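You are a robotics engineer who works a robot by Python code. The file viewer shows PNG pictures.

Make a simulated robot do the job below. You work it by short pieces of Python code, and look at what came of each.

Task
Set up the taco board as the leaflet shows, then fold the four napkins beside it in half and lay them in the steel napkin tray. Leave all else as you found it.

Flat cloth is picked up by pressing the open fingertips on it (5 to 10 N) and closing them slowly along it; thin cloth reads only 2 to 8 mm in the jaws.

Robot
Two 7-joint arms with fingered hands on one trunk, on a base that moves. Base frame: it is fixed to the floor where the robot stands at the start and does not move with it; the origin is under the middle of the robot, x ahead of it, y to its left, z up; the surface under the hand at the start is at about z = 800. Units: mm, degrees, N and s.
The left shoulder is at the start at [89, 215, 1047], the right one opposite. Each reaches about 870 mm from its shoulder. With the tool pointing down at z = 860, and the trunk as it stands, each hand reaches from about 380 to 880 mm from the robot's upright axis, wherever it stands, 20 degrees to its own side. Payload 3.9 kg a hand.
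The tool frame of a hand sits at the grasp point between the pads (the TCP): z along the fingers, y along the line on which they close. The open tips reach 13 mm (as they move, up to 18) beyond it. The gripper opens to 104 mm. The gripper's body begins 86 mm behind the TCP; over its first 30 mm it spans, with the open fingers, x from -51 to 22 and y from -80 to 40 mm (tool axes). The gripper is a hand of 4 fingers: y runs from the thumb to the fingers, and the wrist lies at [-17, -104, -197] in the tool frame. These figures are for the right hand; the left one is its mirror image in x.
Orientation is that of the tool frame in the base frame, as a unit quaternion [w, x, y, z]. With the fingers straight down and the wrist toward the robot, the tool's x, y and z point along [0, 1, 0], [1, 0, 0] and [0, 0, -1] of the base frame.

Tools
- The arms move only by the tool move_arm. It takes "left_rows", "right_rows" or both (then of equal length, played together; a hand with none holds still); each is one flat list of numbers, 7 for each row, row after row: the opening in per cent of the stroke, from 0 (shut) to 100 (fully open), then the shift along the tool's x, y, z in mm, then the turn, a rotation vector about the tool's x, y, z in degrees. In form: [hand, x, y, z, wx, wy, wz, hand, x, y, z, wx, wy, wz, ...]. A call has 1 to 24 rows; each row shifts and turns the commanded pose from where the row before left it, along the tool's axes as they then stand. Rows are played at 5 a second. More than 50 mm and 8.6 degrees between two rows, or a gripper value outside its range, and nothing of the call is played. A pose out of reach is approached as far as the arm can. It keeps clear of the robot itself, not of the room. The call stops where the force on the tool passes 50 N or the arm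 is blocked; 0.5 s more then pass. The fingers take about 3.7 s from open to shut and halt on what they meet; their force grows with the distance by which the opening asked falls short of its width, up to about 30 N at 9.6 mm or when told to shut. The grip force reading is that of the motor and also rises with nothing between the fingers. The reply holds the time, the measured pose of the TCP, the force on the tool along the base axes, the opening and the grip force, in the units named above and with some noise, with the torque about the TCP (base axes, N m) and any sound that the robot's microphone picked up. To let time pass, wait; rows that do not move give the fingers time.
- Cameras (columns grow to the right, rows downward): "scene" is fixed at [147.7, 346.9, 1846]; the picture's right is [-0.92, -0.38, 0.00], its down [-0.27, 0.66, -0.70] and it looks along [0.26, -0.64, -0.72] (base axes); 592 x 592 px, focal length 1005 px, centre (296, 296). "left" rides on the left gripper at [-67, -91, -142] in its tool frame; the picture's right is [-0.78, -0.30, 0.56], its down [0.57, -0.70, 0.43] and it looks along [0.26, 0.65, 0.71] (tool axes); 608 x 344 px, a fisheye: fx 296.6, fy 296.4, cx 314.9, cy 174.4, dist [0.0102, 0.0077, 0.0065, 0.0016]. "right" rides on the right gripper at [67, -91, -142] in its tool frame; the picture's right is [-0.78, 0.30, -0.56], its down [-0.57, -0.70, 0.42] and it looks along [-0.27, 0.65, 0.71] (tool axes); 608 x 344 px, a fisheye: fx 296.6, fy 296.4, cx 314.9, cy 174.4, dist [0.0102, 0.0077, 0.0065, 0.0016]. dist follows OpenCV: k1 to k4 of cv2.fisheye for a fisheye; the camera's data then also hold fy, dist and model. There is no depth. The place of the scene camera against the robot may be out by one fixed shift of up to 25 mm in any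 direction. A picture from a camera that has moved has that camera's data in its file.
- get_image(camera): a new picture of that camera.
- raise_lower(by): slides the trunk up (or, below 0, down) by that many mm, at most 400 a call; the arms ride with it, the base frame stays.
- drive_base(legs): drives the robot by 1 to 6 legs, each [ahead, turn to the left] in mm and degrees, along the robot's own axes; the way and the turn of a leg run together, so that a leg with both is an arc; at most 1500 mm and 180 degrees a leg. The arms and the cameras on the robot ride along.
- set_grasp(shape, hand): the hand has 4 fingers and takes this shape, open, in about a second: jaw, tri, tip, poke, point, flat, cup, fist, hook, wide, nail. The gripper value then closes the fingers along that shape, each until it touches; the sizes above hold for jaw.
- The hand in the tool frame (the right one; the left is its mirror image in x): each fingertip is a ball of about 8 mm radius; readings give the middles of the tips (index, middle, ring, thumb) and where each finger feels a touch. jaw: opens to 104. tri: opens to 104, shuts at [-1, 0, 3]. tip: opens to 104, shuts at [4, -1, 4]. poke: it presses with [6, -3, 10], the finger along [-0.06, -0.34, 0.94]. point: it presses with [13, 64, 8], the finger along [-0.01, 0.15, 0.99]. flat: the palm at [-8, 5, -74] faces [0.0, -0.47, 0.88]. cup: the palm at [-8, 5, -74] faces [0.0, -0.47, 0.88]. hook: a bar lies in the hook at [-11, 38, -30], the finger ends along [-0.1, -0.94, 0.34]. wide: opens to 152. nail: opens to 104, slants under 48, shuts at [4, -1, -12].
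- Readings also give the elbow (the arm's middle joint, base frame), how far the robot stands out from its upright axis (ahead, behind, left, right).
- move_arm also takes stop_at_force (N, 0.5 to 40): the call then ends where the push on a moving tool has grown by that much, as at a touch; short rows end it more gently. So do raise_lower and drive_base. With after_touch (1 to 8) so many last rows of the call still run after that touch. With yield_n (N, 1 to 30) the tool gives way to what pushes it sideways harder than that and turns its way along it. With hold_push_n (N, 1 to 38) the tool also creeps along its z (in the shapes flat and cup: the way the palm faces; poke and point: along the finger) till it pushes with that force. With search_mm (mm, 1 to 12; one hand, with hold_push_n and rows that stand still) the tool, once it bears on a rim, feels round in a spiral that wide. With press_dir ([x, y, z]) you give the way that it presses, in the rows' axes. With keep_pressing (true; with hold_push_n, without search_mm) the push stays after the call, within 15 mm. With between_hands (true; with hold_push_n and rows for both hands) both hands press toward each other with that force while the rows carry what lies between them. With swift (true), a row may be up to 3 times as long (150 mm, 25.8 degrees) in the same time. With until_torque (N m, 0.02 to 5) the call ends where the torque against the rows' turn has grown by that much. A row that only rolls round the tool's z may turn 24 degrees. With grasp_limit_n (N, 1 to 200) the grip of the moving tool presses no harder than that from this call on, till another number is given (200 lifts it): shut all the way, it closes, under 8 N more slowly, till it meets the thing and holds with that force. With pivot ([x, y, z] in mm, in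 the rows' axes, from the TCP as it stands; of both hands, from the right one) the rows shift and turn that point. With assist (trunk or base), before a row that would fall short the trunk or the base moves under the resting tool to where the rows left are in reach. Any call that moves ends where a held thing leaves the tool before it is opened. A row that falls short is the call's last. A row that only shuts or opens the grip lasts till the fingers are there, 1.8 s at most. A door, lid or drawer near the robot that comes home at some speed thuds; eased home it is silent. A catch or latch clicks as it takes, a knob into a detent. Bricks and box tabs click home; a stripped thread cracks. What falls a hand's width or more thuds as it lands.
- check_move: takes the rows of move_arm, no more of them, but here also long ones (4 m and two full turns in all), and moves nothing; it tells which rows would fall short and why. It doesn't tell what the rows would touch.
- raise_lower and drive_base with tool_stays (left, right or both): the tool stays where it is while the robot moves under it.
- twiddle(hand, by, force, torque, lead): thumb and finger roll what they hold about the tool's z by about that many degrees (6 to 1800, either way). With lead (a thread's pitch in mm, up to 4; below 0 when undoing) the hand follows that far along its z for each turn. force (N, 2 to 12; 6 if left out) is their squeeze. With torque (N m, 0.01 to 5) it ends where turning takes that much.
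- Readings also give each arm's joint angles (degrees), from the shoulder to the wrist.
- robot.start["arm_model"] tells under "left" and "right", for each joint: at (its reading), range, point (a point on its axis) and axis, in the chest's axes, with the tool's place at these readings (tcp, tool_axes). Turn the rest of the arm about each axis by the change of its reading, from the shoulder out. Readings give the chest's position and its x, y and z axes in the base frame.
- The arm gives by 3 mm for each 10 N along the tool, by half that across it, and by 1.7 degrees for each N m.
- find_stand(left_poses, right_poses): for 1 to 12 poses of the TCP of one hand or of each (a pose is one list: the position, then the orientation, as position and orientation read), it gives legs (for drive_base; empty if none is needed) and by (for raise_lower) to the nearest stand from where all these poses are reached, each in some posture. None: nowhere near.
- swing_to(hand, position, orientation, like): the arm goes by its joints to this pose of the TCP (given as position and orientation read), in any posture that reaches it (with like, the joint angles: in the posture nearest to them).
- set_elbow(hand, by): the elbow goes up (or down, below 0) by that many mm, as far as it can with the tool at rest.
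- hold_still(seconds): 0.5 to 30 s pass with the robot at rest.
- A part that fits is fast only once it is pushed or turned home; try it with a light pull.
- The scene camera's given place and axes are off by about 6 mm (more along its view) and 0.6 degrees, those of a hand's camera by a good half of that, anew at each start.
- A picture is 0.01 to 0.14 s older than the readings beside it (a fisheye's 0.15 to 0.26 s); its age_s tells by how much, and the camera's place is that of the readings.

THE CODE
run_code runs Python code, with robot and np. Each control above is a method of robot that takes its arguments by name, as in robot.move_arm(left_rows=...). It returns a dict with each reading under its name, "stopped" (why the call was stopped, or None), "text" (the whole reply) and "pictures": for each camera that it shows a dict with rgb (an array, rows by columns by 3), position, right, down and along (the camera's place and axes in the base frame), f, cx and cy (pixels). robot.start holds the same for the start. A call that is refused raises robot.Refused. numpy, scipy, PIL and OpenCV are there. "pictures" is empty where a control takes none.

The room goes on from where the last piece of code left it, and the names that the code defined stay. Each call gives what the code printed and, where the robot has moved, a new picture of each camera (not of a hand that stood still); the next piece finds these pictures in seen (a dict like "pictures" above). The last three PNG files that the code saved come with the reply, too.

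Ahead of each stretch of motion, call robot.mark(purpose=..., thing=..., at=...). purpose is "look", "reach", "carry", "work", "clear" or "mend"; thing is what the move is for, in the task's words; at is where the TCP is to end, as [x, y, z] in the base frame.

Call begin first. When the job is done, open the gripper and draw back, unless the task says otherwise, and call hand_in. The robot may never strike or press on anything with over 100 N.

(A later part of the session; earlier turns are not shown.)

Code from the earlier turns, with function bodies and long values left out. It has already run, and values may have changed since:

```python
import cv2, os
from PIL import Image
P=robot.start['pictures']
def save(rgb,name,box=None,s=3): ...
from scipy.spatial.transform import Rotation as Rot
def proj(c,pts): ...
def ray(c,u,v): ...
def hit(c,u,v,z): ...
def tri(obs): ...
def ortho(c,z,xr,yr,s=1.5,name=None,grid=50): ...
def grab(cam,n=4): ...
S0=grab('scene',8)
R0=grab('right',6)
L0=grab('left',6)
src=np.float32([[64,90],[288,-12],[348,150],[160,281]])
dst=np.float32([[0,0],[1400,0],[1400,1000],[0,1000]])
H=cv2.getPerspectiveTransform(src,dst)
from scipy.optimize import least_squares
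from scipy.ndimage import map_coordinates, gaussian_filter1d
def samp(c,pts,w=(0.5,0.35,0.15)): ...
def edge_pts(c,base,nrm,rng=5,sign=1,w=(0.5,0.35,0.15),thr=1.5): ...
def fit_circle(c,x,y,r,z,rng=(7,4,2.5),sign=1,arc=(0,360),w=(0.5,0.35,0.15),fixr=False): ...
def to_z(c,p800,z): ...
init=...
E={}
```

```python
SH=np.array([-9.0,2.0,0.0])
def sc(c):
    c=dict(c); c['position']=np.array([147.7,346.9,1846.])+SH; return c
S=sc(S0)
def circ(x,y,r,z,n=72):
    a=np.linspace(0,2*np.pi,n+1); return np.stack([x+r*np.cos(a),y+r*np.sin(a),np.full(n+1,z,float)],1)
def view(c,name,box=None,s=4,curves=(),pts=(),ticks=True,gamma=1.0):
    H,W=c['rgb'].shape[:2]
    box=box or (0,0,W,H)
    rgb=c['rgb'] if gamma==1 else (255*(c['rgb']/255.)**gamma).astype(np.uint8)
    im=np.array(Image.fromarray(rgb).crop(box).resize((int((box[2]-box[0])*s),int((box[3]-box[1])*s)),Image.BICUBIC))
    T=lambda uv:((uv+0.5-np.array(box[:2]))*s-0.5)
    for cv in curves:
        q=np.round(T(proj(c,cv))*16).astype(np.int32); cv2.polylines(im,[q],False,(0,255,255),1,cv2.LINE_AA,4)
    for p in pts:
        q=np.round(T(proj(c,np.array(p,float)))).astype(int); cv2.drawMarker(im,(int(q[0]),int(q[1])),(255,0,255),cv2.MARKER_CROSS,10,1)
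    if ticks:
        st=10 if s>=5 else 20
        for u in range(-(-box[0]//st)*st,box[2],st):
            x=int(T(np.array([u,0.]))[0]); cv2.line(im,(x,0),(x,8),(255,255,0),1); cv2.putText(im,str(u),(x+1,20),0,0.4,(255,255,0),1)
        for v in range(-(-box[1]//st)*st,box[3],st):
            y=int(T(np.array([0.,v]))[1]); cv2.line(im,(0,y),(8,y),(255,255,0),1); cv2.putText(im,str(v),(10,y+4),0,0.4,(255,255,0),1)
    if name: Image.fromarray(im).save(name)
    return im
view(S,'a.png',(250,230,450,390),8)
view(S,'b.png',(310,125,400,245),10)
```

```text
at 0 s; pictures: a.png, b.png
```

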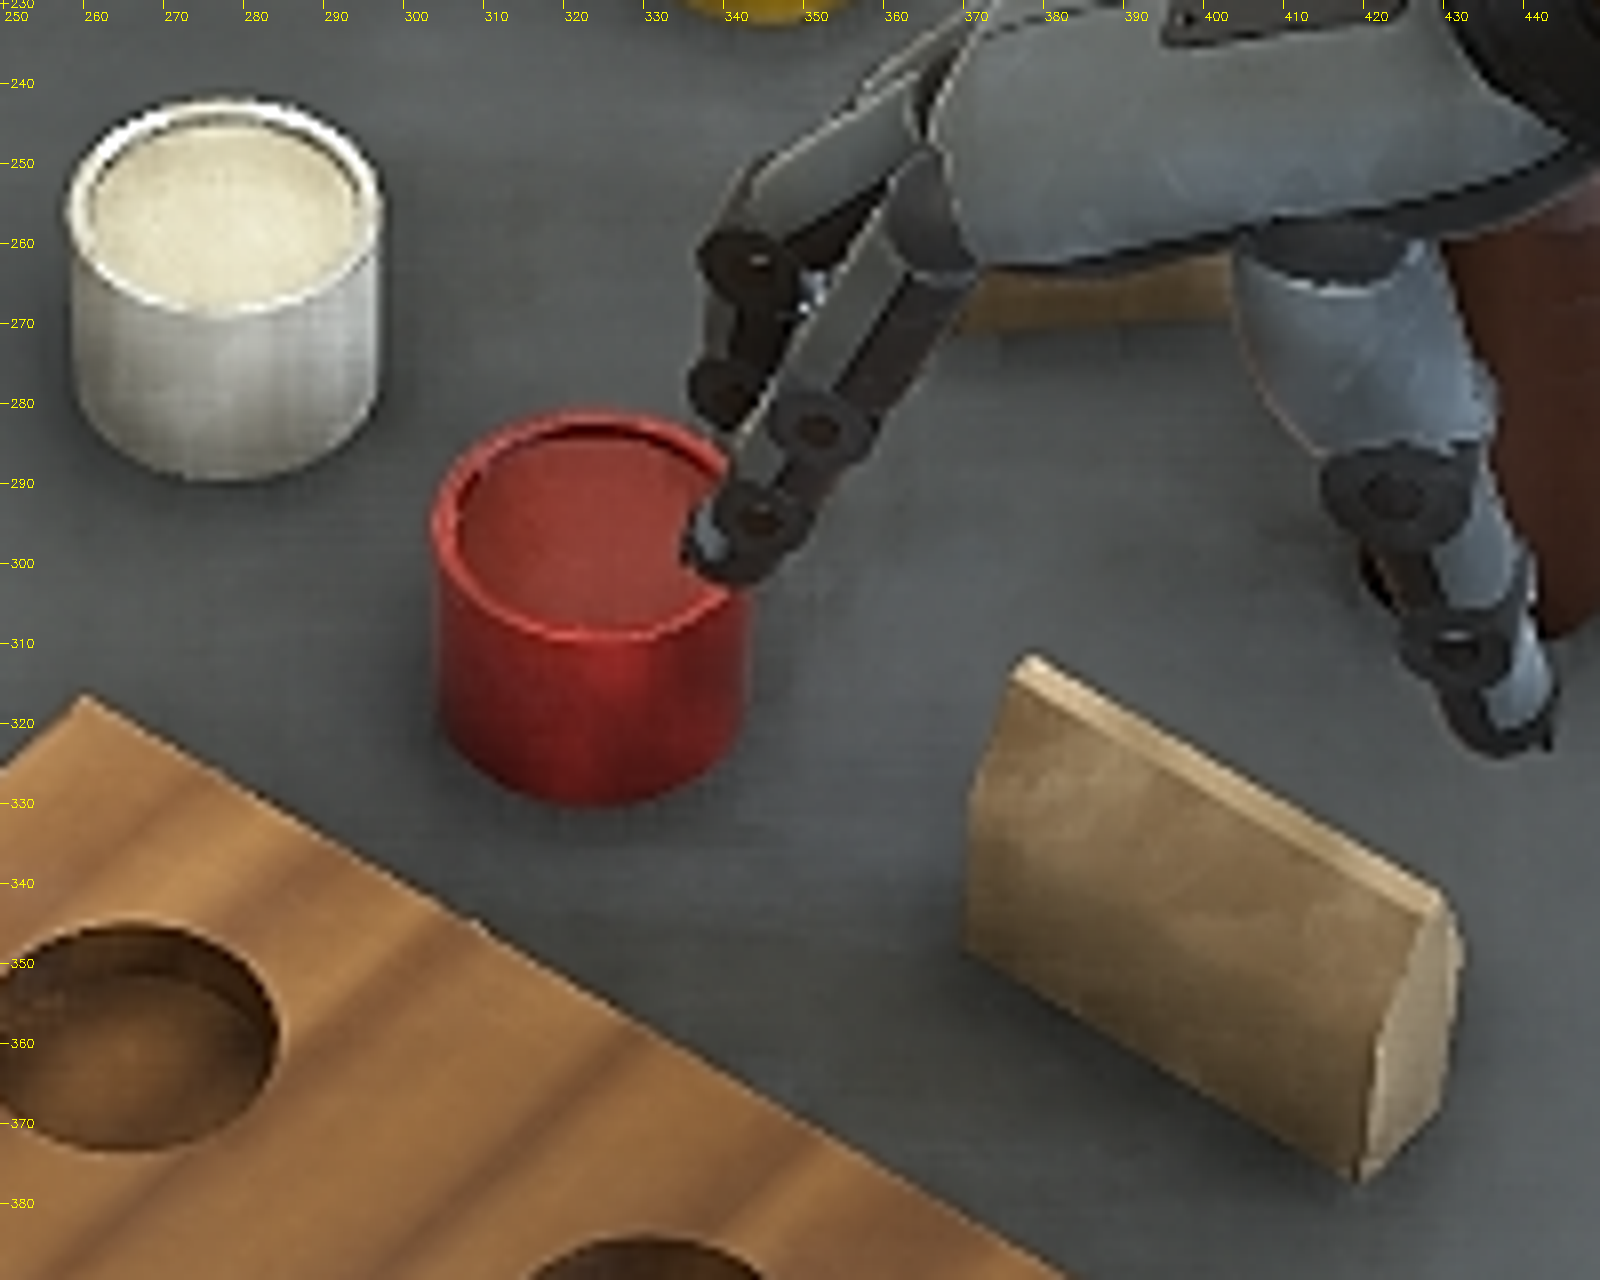

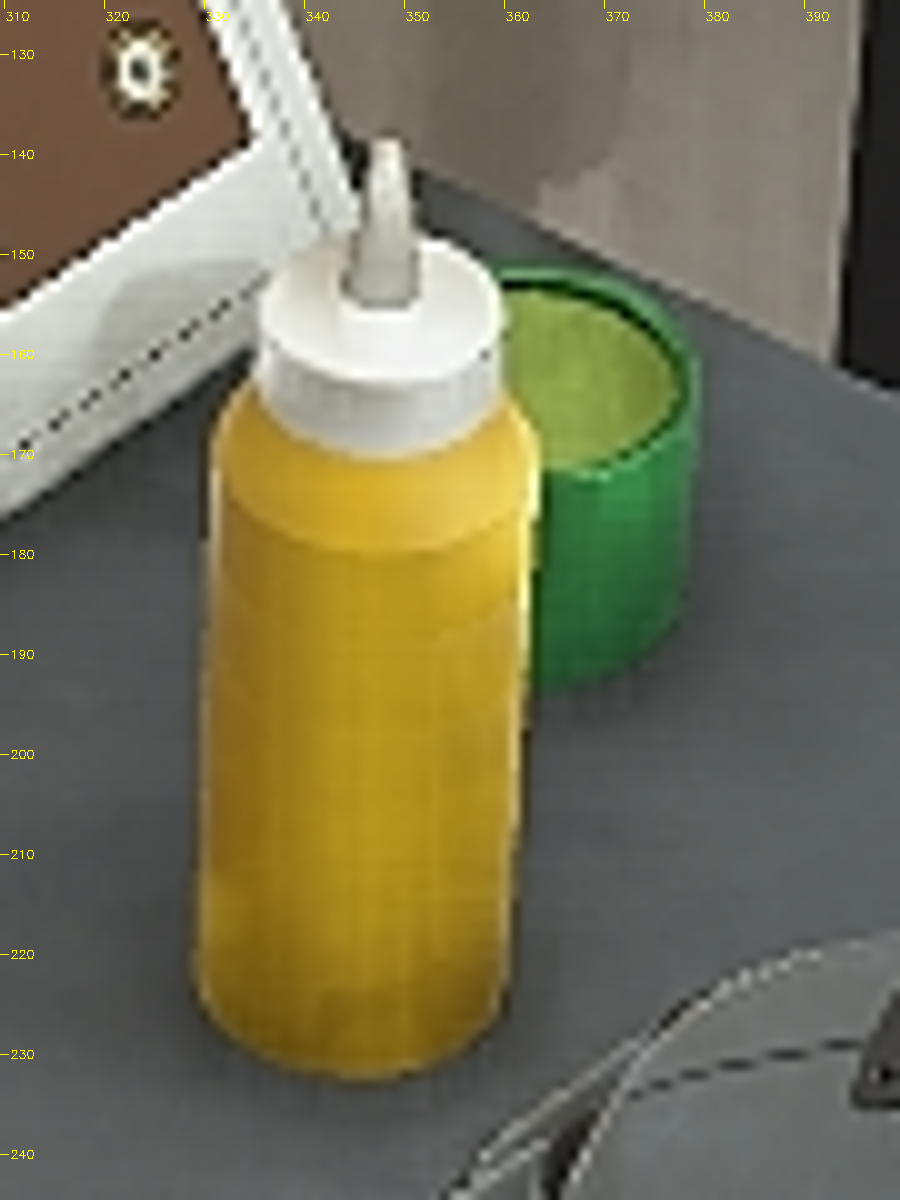

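```python
def cyl_from(c,top_c,top_w,bot_front,zt=800):
    # top_c: pixel of rim centre, top_w: rim width px, bot_front: pixel of the front base point
    def f(q):
        x,y,r,h=q
        T=proj(c,circ(x,y,r,zt+h,360)); B=proj(c,circ(x,y,r,zt,360))
        return [(T[:,0].max()+T[:,0].min())/2-top_c[0],(T[:,1].max()+T[:,1].min())/2-top_c[1],T[:,0].max()-T[:,0].min()-top_w,B[:,1].max()-bot_front]
    p=hit(c,*top_c,840)
    return least_squares(f,[p[0],p[1],27,42]).x
cw=cyl_from(S,(277.7,255.6),39.4,289.6); cr=cyl_from(S,(323.7,295.2),40.2,330.5); cg=cyl_from(S,(362.5,161.9),34.6,193.6)
yb=cyl_from(S,(347.2,169.2),32.8,232.7)
print('white',cw.round(1),'red',cr.round(1),'green',cg.round(1),'yellow',yb.round(1))
def height_at(c,xy,u,v):
    f=lambda z:proj(c,np.array([xy[0],xy[1],z[0]]))-[u,v]
    s=least_squares(f,[850.]); return round(s.x[0],1),s.fun.round(1)
print('cap top',height_at(S,yb,347.8,155.5),'tip',height_at(S,yb,348.3,139),'cap bottom',height_at(S,yb,347.5,163))
a=hit(S,370,348.5,800);b=hit(S,419.5,377.5,800);d=hit(S,429.5,368.5,800)
print(a,b,d,np.linalg.norm(a-b),np.linalg.norm(b-d),np.degrees(np.arctan2(*(a-b)[1::-1])))
print('shoulder',height_at(S,b,421.5,359),height_at(S,a,371,329),'ridge',height_at(S,(b+d)/2,428.7,342),height_at(S,a+(d-b)/2,377.8,312.5))
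# board corners and slots
for nm,(u,v) in dict(BR=(260.3,316.6),FR=(398,398)).items(): print(nm,hit(S,u,v,824).round(1))
sl=np.array([[(835,675),(1053,825),(1000,882),(779,730)],[(698,811),(920,967),(864,1029),(640,868)],[(555,952),(779,1120),(718,1185),(494,1016)]])/4+[30,280]-0.5
for q in sl:
    p=np.array([hit(S,u,v,824) for u,v in q]); print(p.mean(0).round(1),np.linalg.norm(p[0]-p[1]).round(1),np.linalg.norm(p[1]-p[2]).round(1),np.degrees(np.arctan2(*(p[0]+p[3]-p[1]-p[2])[1::-1])).round(1))
print('board bottom',height_at(S,hit(S,398,398,824),397,409))
print('hole floor',height_at(S,hit(S,*(np.array([835,675])/4+[30,280]-.5),824),*(np.array([836,706])/4+[30,280]-.5)))
view(R0,'a.png',(220,160,480,344),6,curves=[circ(*cr[:3],800),circ(*cr[:3],800+cr[3]),circ(*cw[:3],800),circ(*cg[:3],800),circ(*yb[:3],800)],pts=[a,b,d])
```

```text
white [ 565.  -617.5   28.5   41.6] red [ 474.  -567.4   28.    42.7] green [ 524.3 -867.3   27.6   42.9] yellow [ 515.4 -766.6   24.3  105.3]
cap top (np.float64(930.7), array([0., 0.])) tip (np.float64(960.6), array([0.3, 0. ])) cap bottom (np.float64(916.8), array([-0., -0.]))
[ 391.8988228  -534.92908118  800.        ] [ 313.16086117 -511.43869957  800.        ] [ 305.37685498 -531.67257518  800.        ] 82.16729660280654 21.679494336832978 -16.61174492206745
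shoulder (np.float64(837.8), array([0.6, 0.1])) (np.float64(839.7), array([0.6, 0. ])) ridge (np.float64(862.7), array([0.3, 0. ])) (np.float64(864.0), array([0., 0.]))
BR [ 546.6 -512.2  824. ]
FR [ 324.5 -448.5  824. ]
[ 444.2 -273.8  824. ] 86.7 25.3 -16.3
[ 461.3 -213.6  824. ] 86.6 25.7 -15.9
[ 478.3 -153.3  824. ] 87.2 25.7 -16.1
board bottom (np.float64(800.8), array([-0.3, -0. ]))
hole floor (np.float64(807.4), array([ 0.3, -0. ]))
at 0 s; pictures: a.png
```

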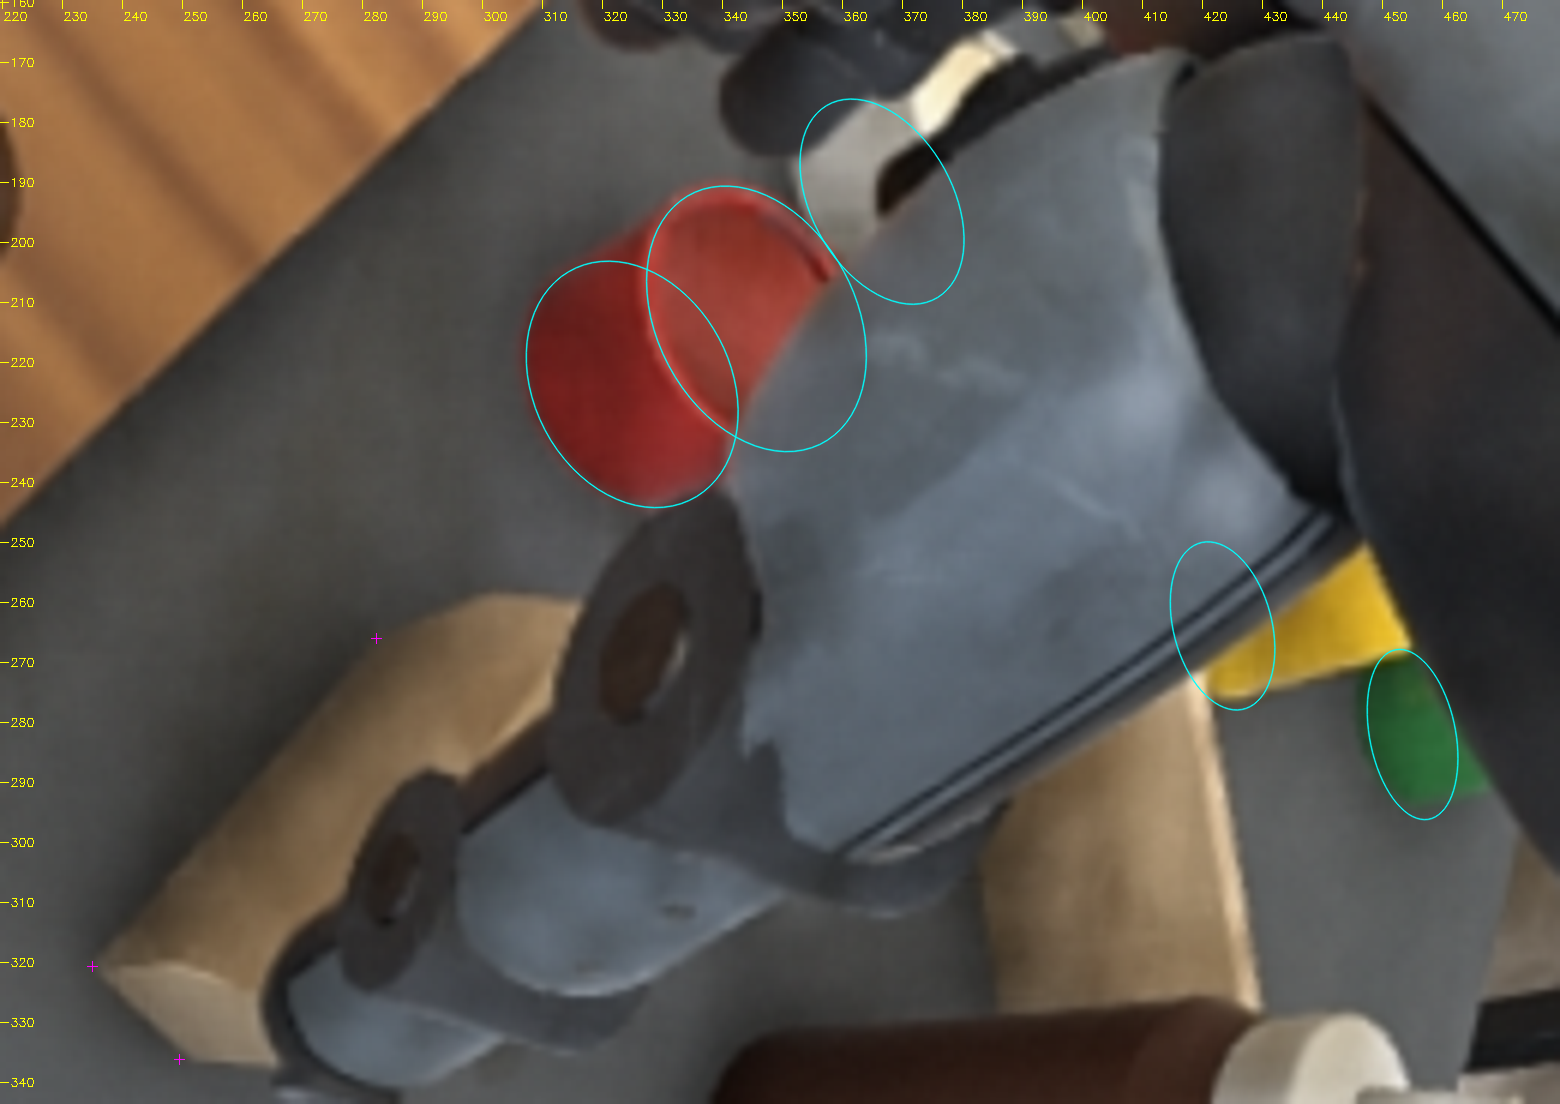

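```python
from scipy.spatial.transform import Slerp
TH=np.radians(-15.8); U=np.array([np.cos(TH),np.sin(TH),0]); V=np.array([-np.sin(TH),np.cos(TH),0]); Z=np.array([0,0,1.])
def uv2(u,v,z): return u*U+v*V+z*Z
def touv(p): p=np.array(list(p[:2])+[p[2] if len(p)>2 else 0],float); return np.array([p@U,p@V,p[2]]).round(1)
def RY(yaw,tx=0,ty=0):
    a=np.radians(yaw); M=np.array([[-np.sin(a),np.cos(a),0],[np.cos(a),np.sin(a),0],[0,0,-1.]]).T
    return Rot.from_matrix(M)*Rot.from_rotvec(np.radians([tx,0,0]))*Rot.from_rotvec(np.radians([0,ty,0]))
def q2r(q): return Rot.from_quat([q[1],q[2],q[3],q[0]])
def r2q(R): q=R.as_quat(); return [float(q[3]),float(q[0]),float(q[1]),float(q[2])]
ST=dict(robot.start); OPEN={'left':100.,'right':100.}
def upd(r):
    for k,v in r.items():
        if k not in('pictures',): ST[k]=v
    return r
def pose(h): return np.array(ST[h+'_position'],float),q2r(ST[h+'_orientation'])
def yawof(R): y=R.as_matrix()[:,1]; return np.degrees(np.arctan2(y[1],y[0]))
def show(r,hs=('left','right')):
    print('t',r.get('time_s'),'stopped:',r.get('stopped'),'base',ST['robot x, y, heading'],'chest z',ST['chest position'][2])
    for h in hs:
        p,R=pose(h); print(h,p,'uv',touv(p),'yaw %.1f'%yawof(R),'z',R.as_matrix()[:,2].round(3),'F',ST[h+'_contact_force'],'T',ST[h+'_wrist_torque'],'w',ST[h+'_grip_width'],'g',ST[h+'_grasp_force'],'\n   tips',ST[h+'_fingertips'],'q',ST[h+'_joint angles'],'elbow',ST[h+'_elbow'])
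    known=set(robot.start.keys())|{'pictures'}
    for k,v in r.items():
        if k not in known: print('  ',k,':',v)
def dense(p0,R0,wps,rad=40):
    # wps: list of (pos,Rot); corners rounded
    ps=[p0]+[np.array(w[0],float) for w in wps]; Rs=[R0]+[w[1] for w in wps]
    PP=[];QQ=[]
    for i in range(len(ps)-1):
        L=np.linalg.norm(ps[i+1]-ps[i]); A=np.degrees((Rs[i].inv()*Rs[i+1]).magnitude())
        n=max(2,int(max(L,A*5.5))); t=np.linspace(0,1,n+1)[(1 if i else 0):]
        PP.append(ps[i]+t[:,None]*(ps[i+1]-ps[i])); QQ.append(Slerp([0,1],Rot.concatenate([Rs[i],Rs[i+1]]))(t).as_quat())
    PP=np.vstack(PP);QQ=np.vstack(QQ)
    for i in range(1,len(QQ)):
        if QQ[i]@QQ[i-1]<0: QQ[i]*=-1
    X=np.hstack([PP,QQ]); Y=X.copy(); n=len(X)
    for i in range(n):
        k=min(int(rad),i,n-1-i); Y[i]=X[i-k:i+k+1].mean(0)
    return Y[:,:3],Rot.from_quat(Y[:,3:])
def plan(h,wps,n=None,step=42,rad=35,start=None,ease=True):
    p0,R0=start or pose(h); PP,RR=dense(p0,R0,wps,rad)
    ds=np.maximum(np.linalg.norm(np.diff(PP,axis=0),axis=1),np.degrees((RR[:-1].inv()*RR[1:]).magnitude())*step/7.8)+1e-9
    s=np.r_[0,np.cumsum(ds)]
    def wts(n):
        w=np.ones(n)
        if ease and n>=4: w[0]=.5;w[-1]=.35;w[-2]=.75
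        return w
    if n is None:
        n=1
        while s[-1]/wts(n).sum()>step: n+=1
    w=wts(n); t=np.cumsum(w)/w.sum()*s[-1]; t=np.minimum(t,s[-1])
    Pn=np.stack([np.interp(t,s,PP[:,k]) for k in range(3)],1); Rn=Slerp(s,RR)(t)
    return [(p0,R0)]+[(Pn[i],Rn[i]) for i in range(n)]
def torows(path,op):
    rows=[]; n=len(path)-1; op=np.broadcast_to(op,(n,))
    for i in range(n):
        (p,R),(p2,R2)=path[i],path[i+1]
        rows+= [float(op[i])]+[float(x) for x in R.inv().apply(p2-p)]+[float(x) for x in np.degrees((R.inv()*R2).as_rotvec())]
    return rows
def go(left=None,right=None,lo=None,ro=None,check=False,step=42,rad=35,n=None,ease=True,quiet=False,**kw):
    W={h:w for h,w in(('left',left),('right',right)) if w is not None}
    O={'left':OPEN['left'] if lo is None else lo,'right':OPEN['right'] if ro is None else ro}
    n=n or max(len(plan(h,w,step=step,rad=rad,ease=ease))-1 for h,w in W.items())
    rows={h:torows(plan(h,w,n=n,step=step,rad=rad,ease=ease),O[h]) for h,w in W.items()}
    if check:
        for i in range(0,1):
            r=robot.check_move(**{h+'_rows':x[:24*7] for h,x in rows.items()}); print(n,'rows;',r['text']); return r
    for i in range(0,n,24):
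        r=upd(robot.move_arm(**{h+'_rows':x[i*7:(i+24)*7] for h,x in rows.items()},**kw))
        if r['stopped']: break
    for h in W: OPEN[h]=float(np.ravel(O[h])[-1])
    if not quiet: show(r,tuple(W))
    return r
# arm model
AM=robot.start['arm_model']
def fk(h,q):
    m=AM[h]; R=np.eye(3); t=np.zeros(3); pts=[];axs=[]
    for i in range(7):
        a=np.array(m['axis'][i]);a/=np.linalg.norm(a); p=np.array(m['point'][i])
        pts.append(R@p+t); axs.append(R@a)
        Ri=Rot.from_rotvec(a*np.radians(q[i]-m['at'][i])).as_matrix()
        t=R@(p-Ri@p)+t; R=R@Ri
    return R@np.array(m['tcp'])+t, R@np.array(m['tool_axes']).T, np.array(pts),np.array(axs)
def chest(base=None):
    if base is None: return np.array(ST['chest position'],float),np.array(ST['chest axes'],float).T
    return np.array([base[0],base[1],base[3] if len(base)>3 else 1020.]),Rot.from_euler('z',base[2],degrees=True).as_matrix()
def ik(h,p,R,q0,base=None,it=60):
    cp,cR=chest(base); pt=cR.T@(np.array(p,float)-cp); Rt=cR.T@R.as_matrix()
    rg=np.array(AM[h]['range']); mid=rg.mean(1); hw=(rg[:,1]-rg[:,0])/2; q=np.array(q0,float)
    for k in range(it):
        t,M,pts,axs=fk(h,q); e=np.r_[pt-t,200*Rot.from_matrix(Rt@M.T).as_rotvec()]
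        J=np.vstack([np.cross(axs,t-pts).T,200*axs.T]); Ji=J.T@np.linalg.inv(J@J.T+100*np.eye(6))
        x=(q-mid)/hw; g=-0.15*x**7*(k<it-8)
        dq=Ji@e+(np.eye(7)-np.linalg.pinv(J)@J)@g; dq*=min(1,0.25/(np.abs(dq).max()+1e-9))
        q=np.clip(q+np.degrees(dq),rg[:,0]+2,rg[:,1]-2)
    t,M,pts,axs=fk(h,q); err=np.linalg.norm(np.r_[pt-t,200*Rot.from_matrix(Rt@M.T).as_rotvec()])
    return q,err,(cR@pts.T).T+cp,np.minimum(q-rg[:,0],rg[:,1]-q).min()
robot.mark(purpose='reach',thing='red cup',at=[474,-567,840])
r=upd(robot.set_grasp(shape='tri',hand='right')); print(r['text'])
```

```text
time_s: 0.9
left_position: [566.9, -73.5, 1033.5]
left_orientation: [0.0, 0.707, 0.708, 0.0]
left_contact_force: [0.1, 0.0, -0.1]
left_wrist_torque: [0.01, 0.0, 0.01]
left_grip_width: 103.7
left_grasp_force: 0.0
left_shape: jaw
left_fingertips: [[-12.1, 58.8, 2.9], [10.7, 59.4, 4.0], [35.0, 60.3, 0.3], [0.0, -61.0, 1.5]]
left_joint angles: [110.9, 39.1, -71.7, 77.8, -100.0, 86.7, -117.0]
left_elbow: [346.0, 261.0, 1174.0]
right_position: [358.1, -488.2, 948.0]
right_orientation: [-0.002, 0.706, 0.708, 0.001]
right_contact_force: [0.0, -0.2, -0.2]
right_wrist_torque: [0.03, -0.01, 0.02]
right_grip_width: 103.9
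right_grasp_force: 0.1
right_shape: tri
right_fingertips: [[12.1, 58.5, 2.2], [-11.6, 59.6, 3.4], [-29.9, -6.8, -50.9], [-0.2, -59.8, 1.3]]
right_joint angles: [-20.6, 57.8, 59.1, 132.7, 80.9, -99.2, 10.6]
right_elbow: [6.0, -479.0, 896.0]
trunk travel left (down, up): [-473.0, 467.0]
robot x, y, heading: [1.9, -0.1, -0.1]
stands out: [640.0, 240.0, 320.0, 550.0]
chest position: [0.2, -0.2, 1019.8]
chest axes: [[1.0, 0.0, -0.0001], [0.0, 1.0, 0.0002], [0.0001, -0.0002, 1.0]]
at 1 s; pictures: scene
```

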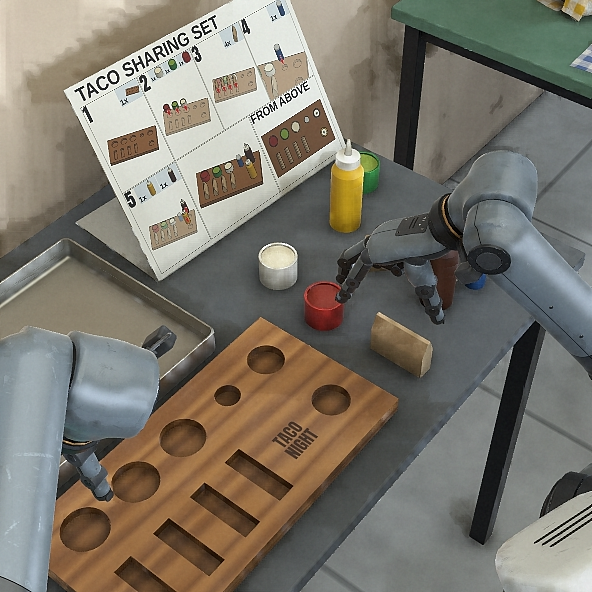

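```python
def tips(h):
    p,R=pose(h); return p+R.apply(np.array(ST[h+'_fingertips'],float))
def ball(c,p,r=8):
    d=p-c['position']; d/=np.linalg.norm(d); a=np.cross(d,[0.3,0.2,1]); a/=np.linalg.norm(a); b=np.cross(d,a)
    t=np.linspace(0,2*np.pi,40); return p+r*(np.cos(t)[:,None]*a+np.sin(t)[:,None]*b)
S1=sc(grab('scene',4)); R1=grab('right',4)
i1=view(S1,None,(325,265,455,335),8,curves=[ball(S1,t) for t in tips('right')])
i2=view(S1,None,(40,450,170,520),8,curves=[ball(S1,t) for t in tips('left')])
Image.fromarray(np.vstack([i1,i2])).save('a.png')
view(R1,'b.png',(240,100,440,344),5,curves=[ball(R1,t) for t in tips('right')],gamma=0.7)
view(L0,'c.png',(220,100,420,344),5,curves=[ball(L0,t) for t in tips('left')],gamma=0.7)
for p,y in [((474,-567,840),-16),((599,-128,848),-16),((599,-128,848),0),((599,-128,848),15)]:
    q,e,pts,m=ik('right',p,RY(y),ST['right_joint angles']); print(p,y,q.round(0),round(e,1),pts[3].round(0),round(m))
for p,y in [((480,230,1020),-45),((480,230,1020),-16),((480,230,1020),-75)]:
    q,e,pts,m=ik('left',p,RY(y),ST['left_joint angles']); print(p,y,q.round(0),round(e,1),pts[3].round(0),round(m))
```

```text
(474, -567, 840) -16 [-17.  68.  29. 111.  61. -73.  21.] 0.0 [  39. -497.  927.] 33
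(599, -128, 848) -16 [ 68.  60. -65. 118.  49. -88.  88.] 0.0 [ 307. -411. 1013.] 26
(599, -128, 848) 0 [ 59.  61. -55. 119.  48. -81.  69.] 0.0 [ 290. -424.  985.] 25
(599, -128, 848) 15 [ 53.  61. -48. 118.  53. -74.  50.] 0.0 [ 278. -431.  969.] 26
(480, 230, 1020) -45 [  42.   71.   -1.  103.  -85.   94. -170.] 71.5 [220. 476. 991.] 2
(480, 230, 1020) -16 [  84.  105.  -59.  115.  -75.   69. -161.] 0.0 [ 130.  489. 1134.] 11
(480, 230, 1020) -75 [  50.   54.    0.   89.  -85.  111. -170.] 170.0 [281. 425. 959.] 2
at 1 s; pictures: a.png, b.png, c.png
```

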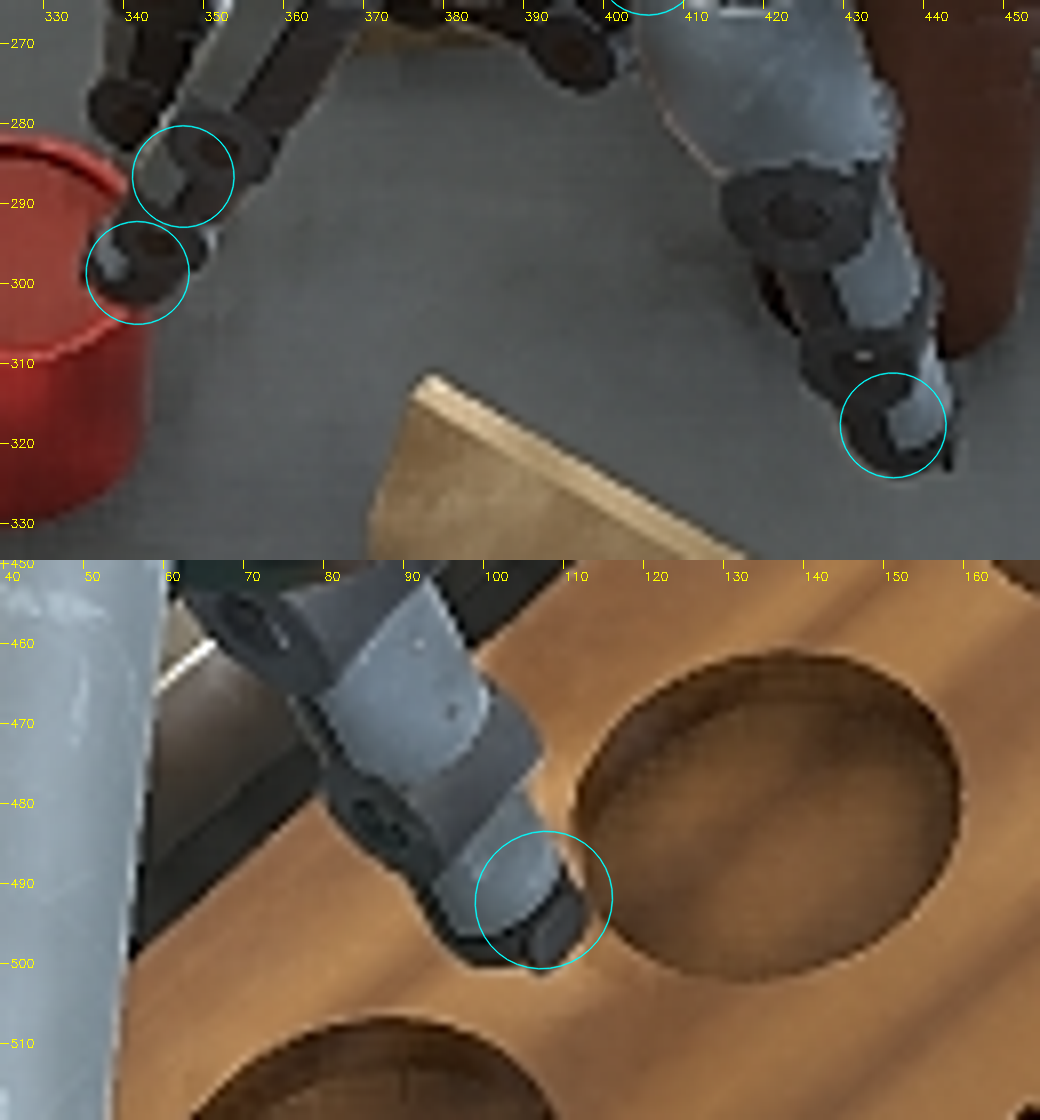

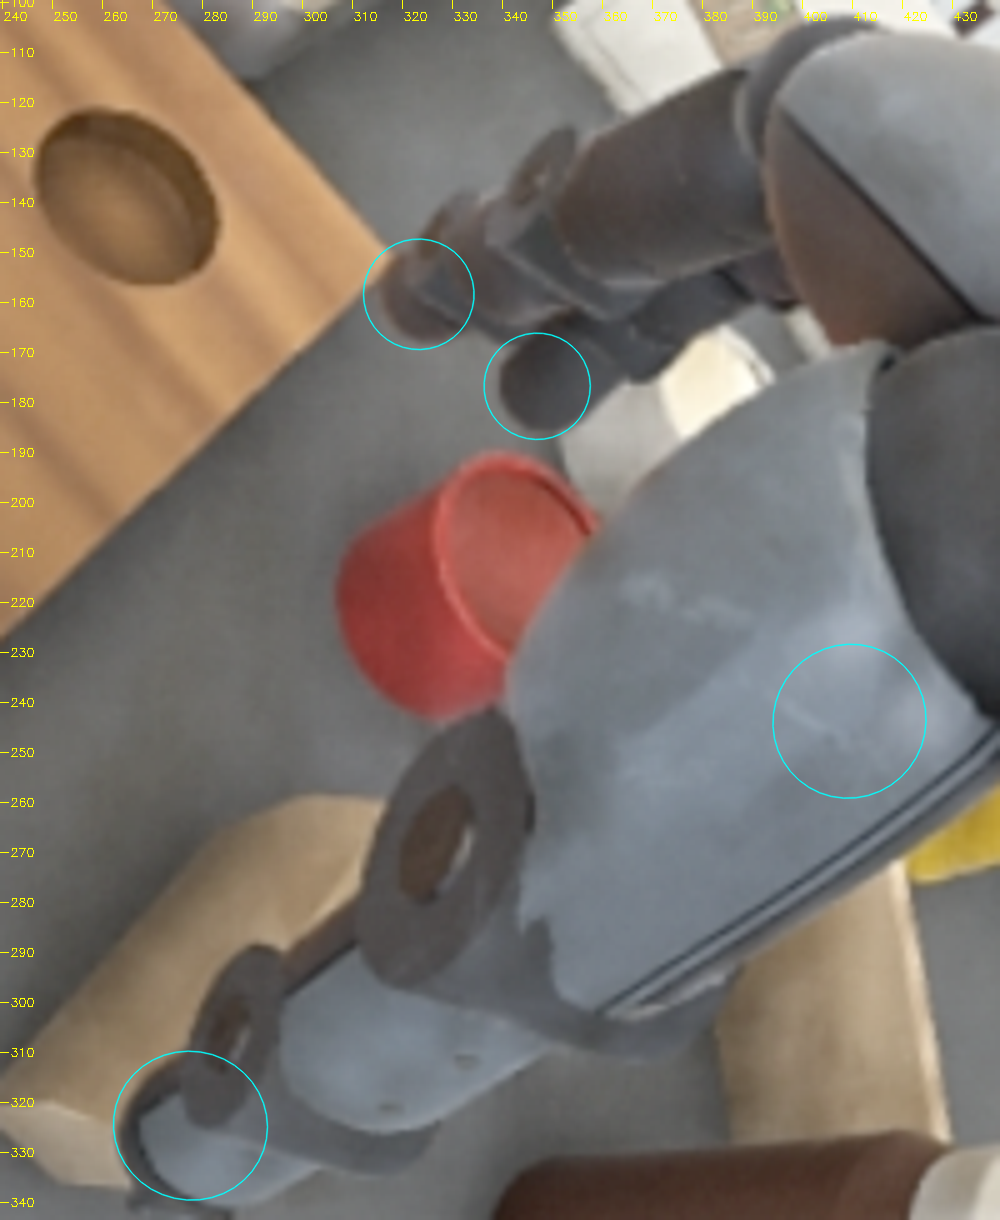

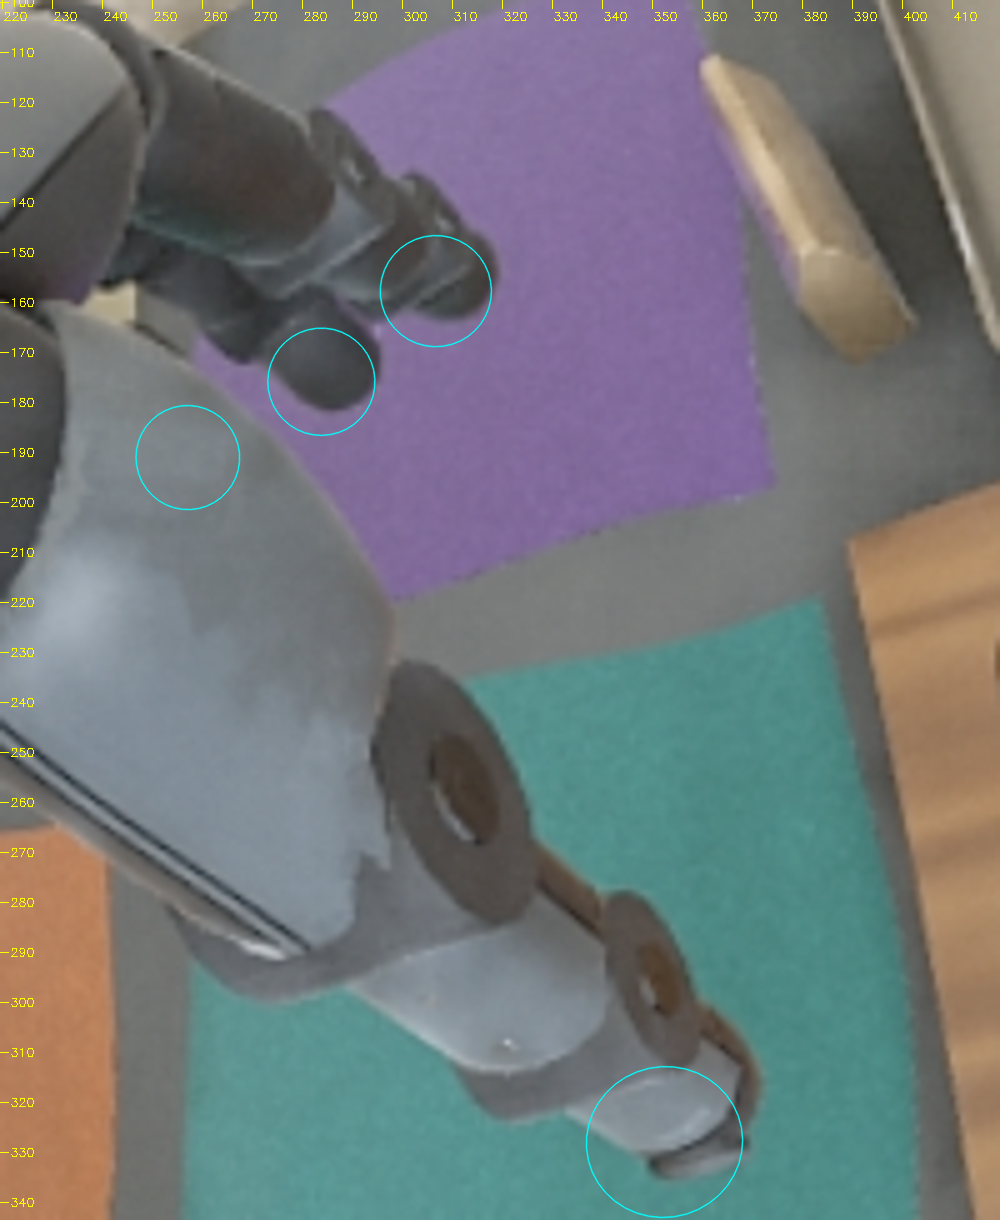

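```python
rng_=np.random.default_rng(0)
def allik(h,p,R,base=None,n=24):
    rg=np.array(AM[h]['range']); out=[]
    for i in range(n):
        q0=rg[:,0]+(rg[:,1]-rg[:,0])*rng_.uniform(.15,.85,7)
        q,e,pts,m=ik(h,p,R,q0,base,it=80)
        if e<1: out.append((m,q,pts[3]))
    best={}
    for m,q,el in out:
        k=(int(np.sign(q[5])),int(np.sign(q[6])) if abs(q[6])>90 else 0)
        if k not in best or m>best[k][0]: best[k]=(m,q,el)
    return best
for p,y in [((480,230,1020),-45),((650,200,820),0),((650,200,820),-45),((650,200,820),-90),((650,200,820),45),((650,200,820),90)]:
    print(p,y)
    for k,(m,q,el) in allik('left',p,RY(y)).items(): print('   ',k,round(m),q.round(0),el.round(0))
for p,y in [((650,-200,820),0),((650,-200,820),90),((650,-200,820),-90)]:
    print('right',p,y)
    for k,(m,q,el) in allik('right',p,RY(y)).items(): print('   ',k,round(m),q.round(0),el.round(0))
```

```text
(480, 230, 1020) -45
    (1, 1) 21 [ -3. 126.  11. 105. -34.  55. 146.] [ 103.  454. 1193.]
    (-1, -1) 8 [147. -15. 127. 106. -87. -99. -95.] [ 238.   24. 1214.]
    (-1, 0) 19 [ 39.  89.  -3. 125. 109. -79.   7.] [ 164.  499. 1055.]
(650, 200, 820) 0
    (-1, 0) 37 [ 50.  59. -47. 107.  47. -74.  54.] [273. 430. 954.]
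(650, 200, 820) -45
    (1, 1) 35 [  95.   70. -111.   80.  -40.   36.  137.] [ 286.  420. 1112.]
    (-1, 0) 47 [ 47.  57. -35.  97.  77. -68.  -6.] [273. 427. 944.]
    (1, 0) 5 [110. -18. 130.  96. 122.  84.  73.] [ 330.   52. 1067.]
(650, 200, 820) -90
    (1, 0) 41 [ 82.  56. -94.  51. -34.  74.  89.] [ 332.  379. 1051.]
    (-1, 0) 38 [ 73.  56. -61.  69. 120. -77. -65.] [ 325.  389. 1028.]
    (1, 1) 40 [ 80.  56. -89.  51. -38.  75.  90.] [ 332.  380. 1043.]
(650, 200, 820) 45
    (-1, 1) 32 [ 89.  60. -93. 103.  61. -83. 112.] [ 323.  385. 1086.]
    (-1, 0) 13 [  42.   -7.    0.   85.  -34. -102.   47.] [281. 159. 821.]
    (1, 0) 37 [  96.   58.  -95.   83. -110.   78.  -86.] [ 329.  367. 1113.]
    (1, -1) 13 [  41.   -8.   16.   99.  141.  102. -154.] [277. 163. 816.]
(650, 200, 820) 90
    (-1, 0) 5 [  60.  -18.   25.   58.  -63. -110.   84.] [314. 100. 891.]
    (1, 0) 22 [ 105.   39. -114.   58.  -85.   93.  -58.] [ 363.  274. 1126.]
    (-1, 1) 21 [ 105.   41. -111.   81.   94.  -94.  144.] [ 359.  287. 1129.]
    (1, -1) 4 [  58.  -19.   32.   80.  106.  110. -119.] [307. 100. 882.]
right (650, -200, 820) 0
    (1, -1) 38 [  93.   71.  -96.   89. -100.   48. -134.] [ 287. -419. 1112.]
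    (-1, 0) 37 [ 51.  60. -48. 107.  48. -73.  55.] [ 274. -432.  959.]
right (650, -200, 820) 90
    (-1, 0) 36 [ 71.  55. -58.  70. 117. -79. -64.] [ 325. -389. 1019.]
    (1, 1) 39 [ 79.  55. -86.  50. -40.  76.  91.] [ 332. -380. 1038.]
    (1, 0) 43 [  86.   56. -102.   53.  -27.   72.   87.] [ 333. -376. 1065.]
right (650, -200, 820) -90
    (-1, 0) 5 [  60.  -18.   25.   58.  -62. -110.   84.] [ 314. -101.  892.]
    (-1, 1) 20 [ 104.   42. -109.   81.   93.  -95.  144.] [ 359. -290. 1125.]
    (1, -1) 4 [  58.  -19.   32.   80.  106.  110. -119.] [ 307. -100.  882.]
    (1, 0) 20 [ 102.   40. -109.   58.  -89.   95.  -58.] [ 364. -281. 1117.]
at 1 s; pictures: none, as the robot has not moved
```

```python
pL=np.array([500,300,1050.]);RL=RY(10)
for seed in ([40,80,-20,125,60,-85,60],[60,85,-45,125,60,-85,60],[20,70,0,125,80,-95,30]):
    q,e,pts,m=ik('left',pL,RL,seed); print(q.round(0),round(e,1),pts[3].round(0),round(m))
qL,e,pts,m=ik('left',pL,RL,[40,80,-20,125,60,-85,60])
q0=np.array(ST['left_joint angles']); cp,cR=chest()
for t in np.linspace(0,1,11):
    tt,M,pts,_=fk('left',q0+(qL-q0)*t); print(round(t,1),(cR@tt+cp).round(0),(cR@M)[:,2].round(2),(cR@pts[5]+cp).round(0))
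```

```text
[ 53. 101. -19. 128.  90. -86.  58.] 0.0 [ 134.  495. 1111.] 16
[ 62. 104. -30. 129.  91. -83.  58.] 0.0 [ 126.  492. 1124.] 15
[ 52. 101. -18. 128.  89. -86.  58.] 0.0 [ 135.  495. 1110.] 16
0.0 [ 566.  -73. 1034.] [ 0. -0. -1.] [ 462.  -57. 1230.]
0.1 [ 522. -137. 1076.] [-0.21 -0.57 -0.79] [ 459.  -10. 1249.]
0.2 [ 493. -158. 1173.] [-0.3  -0.92 -0.25] [ 457.   41. 1267.]
0.3 [ 498. -123. 1285.] [-0.15 -0.92  0.36] [ 456.   96. 1282.]
0.4 [ 535.  -43. 1369.] [ 0.2  -0.63  0.75] [ 453.  149. 1291.]
0.5 [ 585.   57. 1400.] [ 0.61 -0.23  0.75] [ 448.  198. 1295.]
0.6 [ 628.  152. 1375.] [0.91 0.09 0.41] [ 440.  240. 1294.]
0.7 [ 647.  223. 1307.] [ 0.97  0.23 -0.1 ] [ 430.  271. 1288.]
0.8 [ 632.  267. 1217.] [ 0.78  0.22 -0.59] [ 419.  291. 1279.]
0.9 [ 581.  289. 1126.] [ 0.42  0.12 -0.9 ] [ 407.  300. 1265.]
1.0 [ 500.  300. 1050.] [-0. -0. -1.] [ 394.  299. 1246.]
at 1 s; pictures: none, as the robot has not moved
```

```python
robot.mark(purpose='clear',thing='taco board',at=pL.tolist())
try:
    r=upd(robot.swing_to(hand='left',position=pL.tolist(),orientation=r2q(RL),like=[float(x) for x in qL])); show(r)
except robot.Refused as e: print('refused',e)
```

```text
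t 5.7 stopped: None base [1.9, -0.1, -0.1] chest z 1019.9
left [ 500.1  299.9 1049.9] uv [ 399.5  424.7 1049.9] yaw 10.1 z [ 0.006  0.    -1.   ] F [-0.4, -0.4, 0.4] T [0.05, -0.01, 0.04] w 103.7 g 0.0 
   tips [[-12.1, 58.8, 2.9], [10.7, 59.4, 4.0], [35.0, 60.3, 0.3], [0.0, -61.0, 1.5]] q [51.9, 101.5, -18.7, 128.2, 89.3, -85.6, 58.0] elbow [134.2, 495.0, 1110.8]
right [ 358.3 -488.2  947.8] uv [ 477.7 -372.2  947.8] yaw 0.3 z [-0.004  0.004 -1.   ] F [-0.2, 0.1, 0.1] T [-0.02, -0.02, -0.01] w 103.7 g 0.0 
   tips [[12.1, 58.5, 2.2], [-11.6, 59.6, 3.4], [-29.4, -7.2, -54.1], [-0.2, -59.8, 1.3]] q [-20.6, 57.8, 59.0, 132.7, 80.8, -99.2, 10.5] elbow [6.0, -479.0, 896.0]
at 6 s; pictures: scene, left
```

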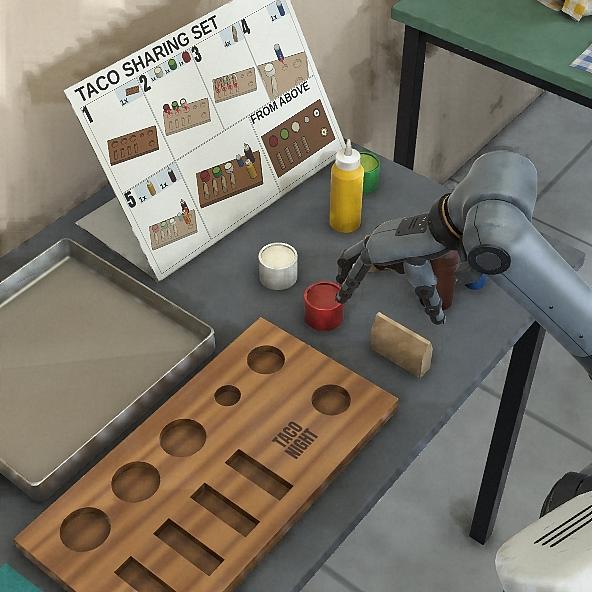

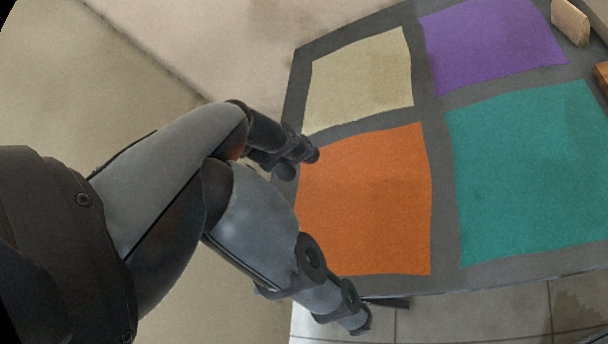

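```python
def orthouv(c,z,ur,vr,s=1.5,name=None,grid=50,gamma=1.0,curves=()):
    us=np.arange(ur[1],ur[0],-1/s); vs=np.arange(vr[1],vr[0],-1/s)
    A,B=np.meshgrid(us,vs,indexing='ij'); pts=A[...,None]*U+B[...,None]*V+z*Z
    uv=proj(c,pts).astype(np.float32)
    rgb=c['rgb'] if gamma==1 else (255*(c['rgb']/255.)**gamma).astype(np.uint8)
    im=np.ascontiguousarray(cv2.remap(rgb,uv[...,0],uv[...,1],cv2.INTER_CUBIC))
    if grid:
        ov=im.copy(); gu=range(int(np.ceil(ur[0]/grid))*grid,int(ur[1])+1,grid); gv=range(int(np.ceil(vr[0]/grid))*grid,int(vr[1])+1,grid)
        for x in gu: r=int(round((ur[1]-x)*s)); cv2.line(ov,(0,r),(im.shape[1],r),(0,255,255),1)
        for y in gv: q=int(round((vr[1]-y)*s)); cv2.line(ov,(q,0),(q,im.shape[0]),(0,255,255),1)
        im=cv2.addWeighted(im,0.75,ov,0.25,0)
        for x in gu: r=int(round((ur[1]-x)*s)); cv2.putText(im,str(x),(2,r-2),0,0.4,(255,255,0),1)
        for y in gv: q=int(round((vr[1]-y)*s)); cv2.putText(im,str(y),(q+2,12),0,0.4,(255,255,0),1)
    for cv in curves:
        cv=np.array(cv,float); q=np.stack([(vr[1]-cv@V)*s,(ur[1]-cv@U)*s],1); cv2.polylines(im,[np.round(q*16).astype(np.int32)],False,(255,0,255),1,cv2.LINE_AA,4)
    if name: Image.fromarray(im).save(name)
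    return im
L1=grab('left',5); S2=sc(grab('scene',6))
orthouv(L1,800,(330,1030),(-50,750),1.6,'a.png')
red=np.array([474,-567.4])
robot.mark(purpose='reach',thing='red cup',at=[474,-567.4,840])
r=go(right=[((*red,915),RY(-16)),((*red,880),RY(-16))],ro=76)
R2=grab('right',3); S3=sc(grab('scene',4))
view(R2,'b.png',(180,100,440,344),5,curves=[circ(*red,27.5,800),circ(*red,27.5,843)]+[ball(R2,t) for t in tips('right')],gamma=0.8)
view(S3,'c.png',(300,130,592,400),4)
```

```text
t 7.2 stopped: None base [1.9, -0.1, -0.1] chest z 1019.9
right [ 474.3 -567.9  880.7] uv [ 611.  -417.3  880.7] yaw -16.1 z [ 0.003 -0.    -1.   ] F [-0.2, 0.0, 0.6] T [-0.01, 0.0, 0.0] w 79.2 g 0.1 
   tips [[11.6, 47.6, 4.3], [-10.3, 46.9, 3.7], [-29.4, -7.2, -54.1], [0.7, -48.1, 2.9]] q [-12.7, 68.9, 32.2, 110.8, 63.1, -79.6, 20.4] elbow [54.1, -499.3, 930.0]
   right joints allow a turn about the tool's z of : [170.0, -110.0]
at 7 s; pictures: scene, right, a.png, b.png, c.png
```

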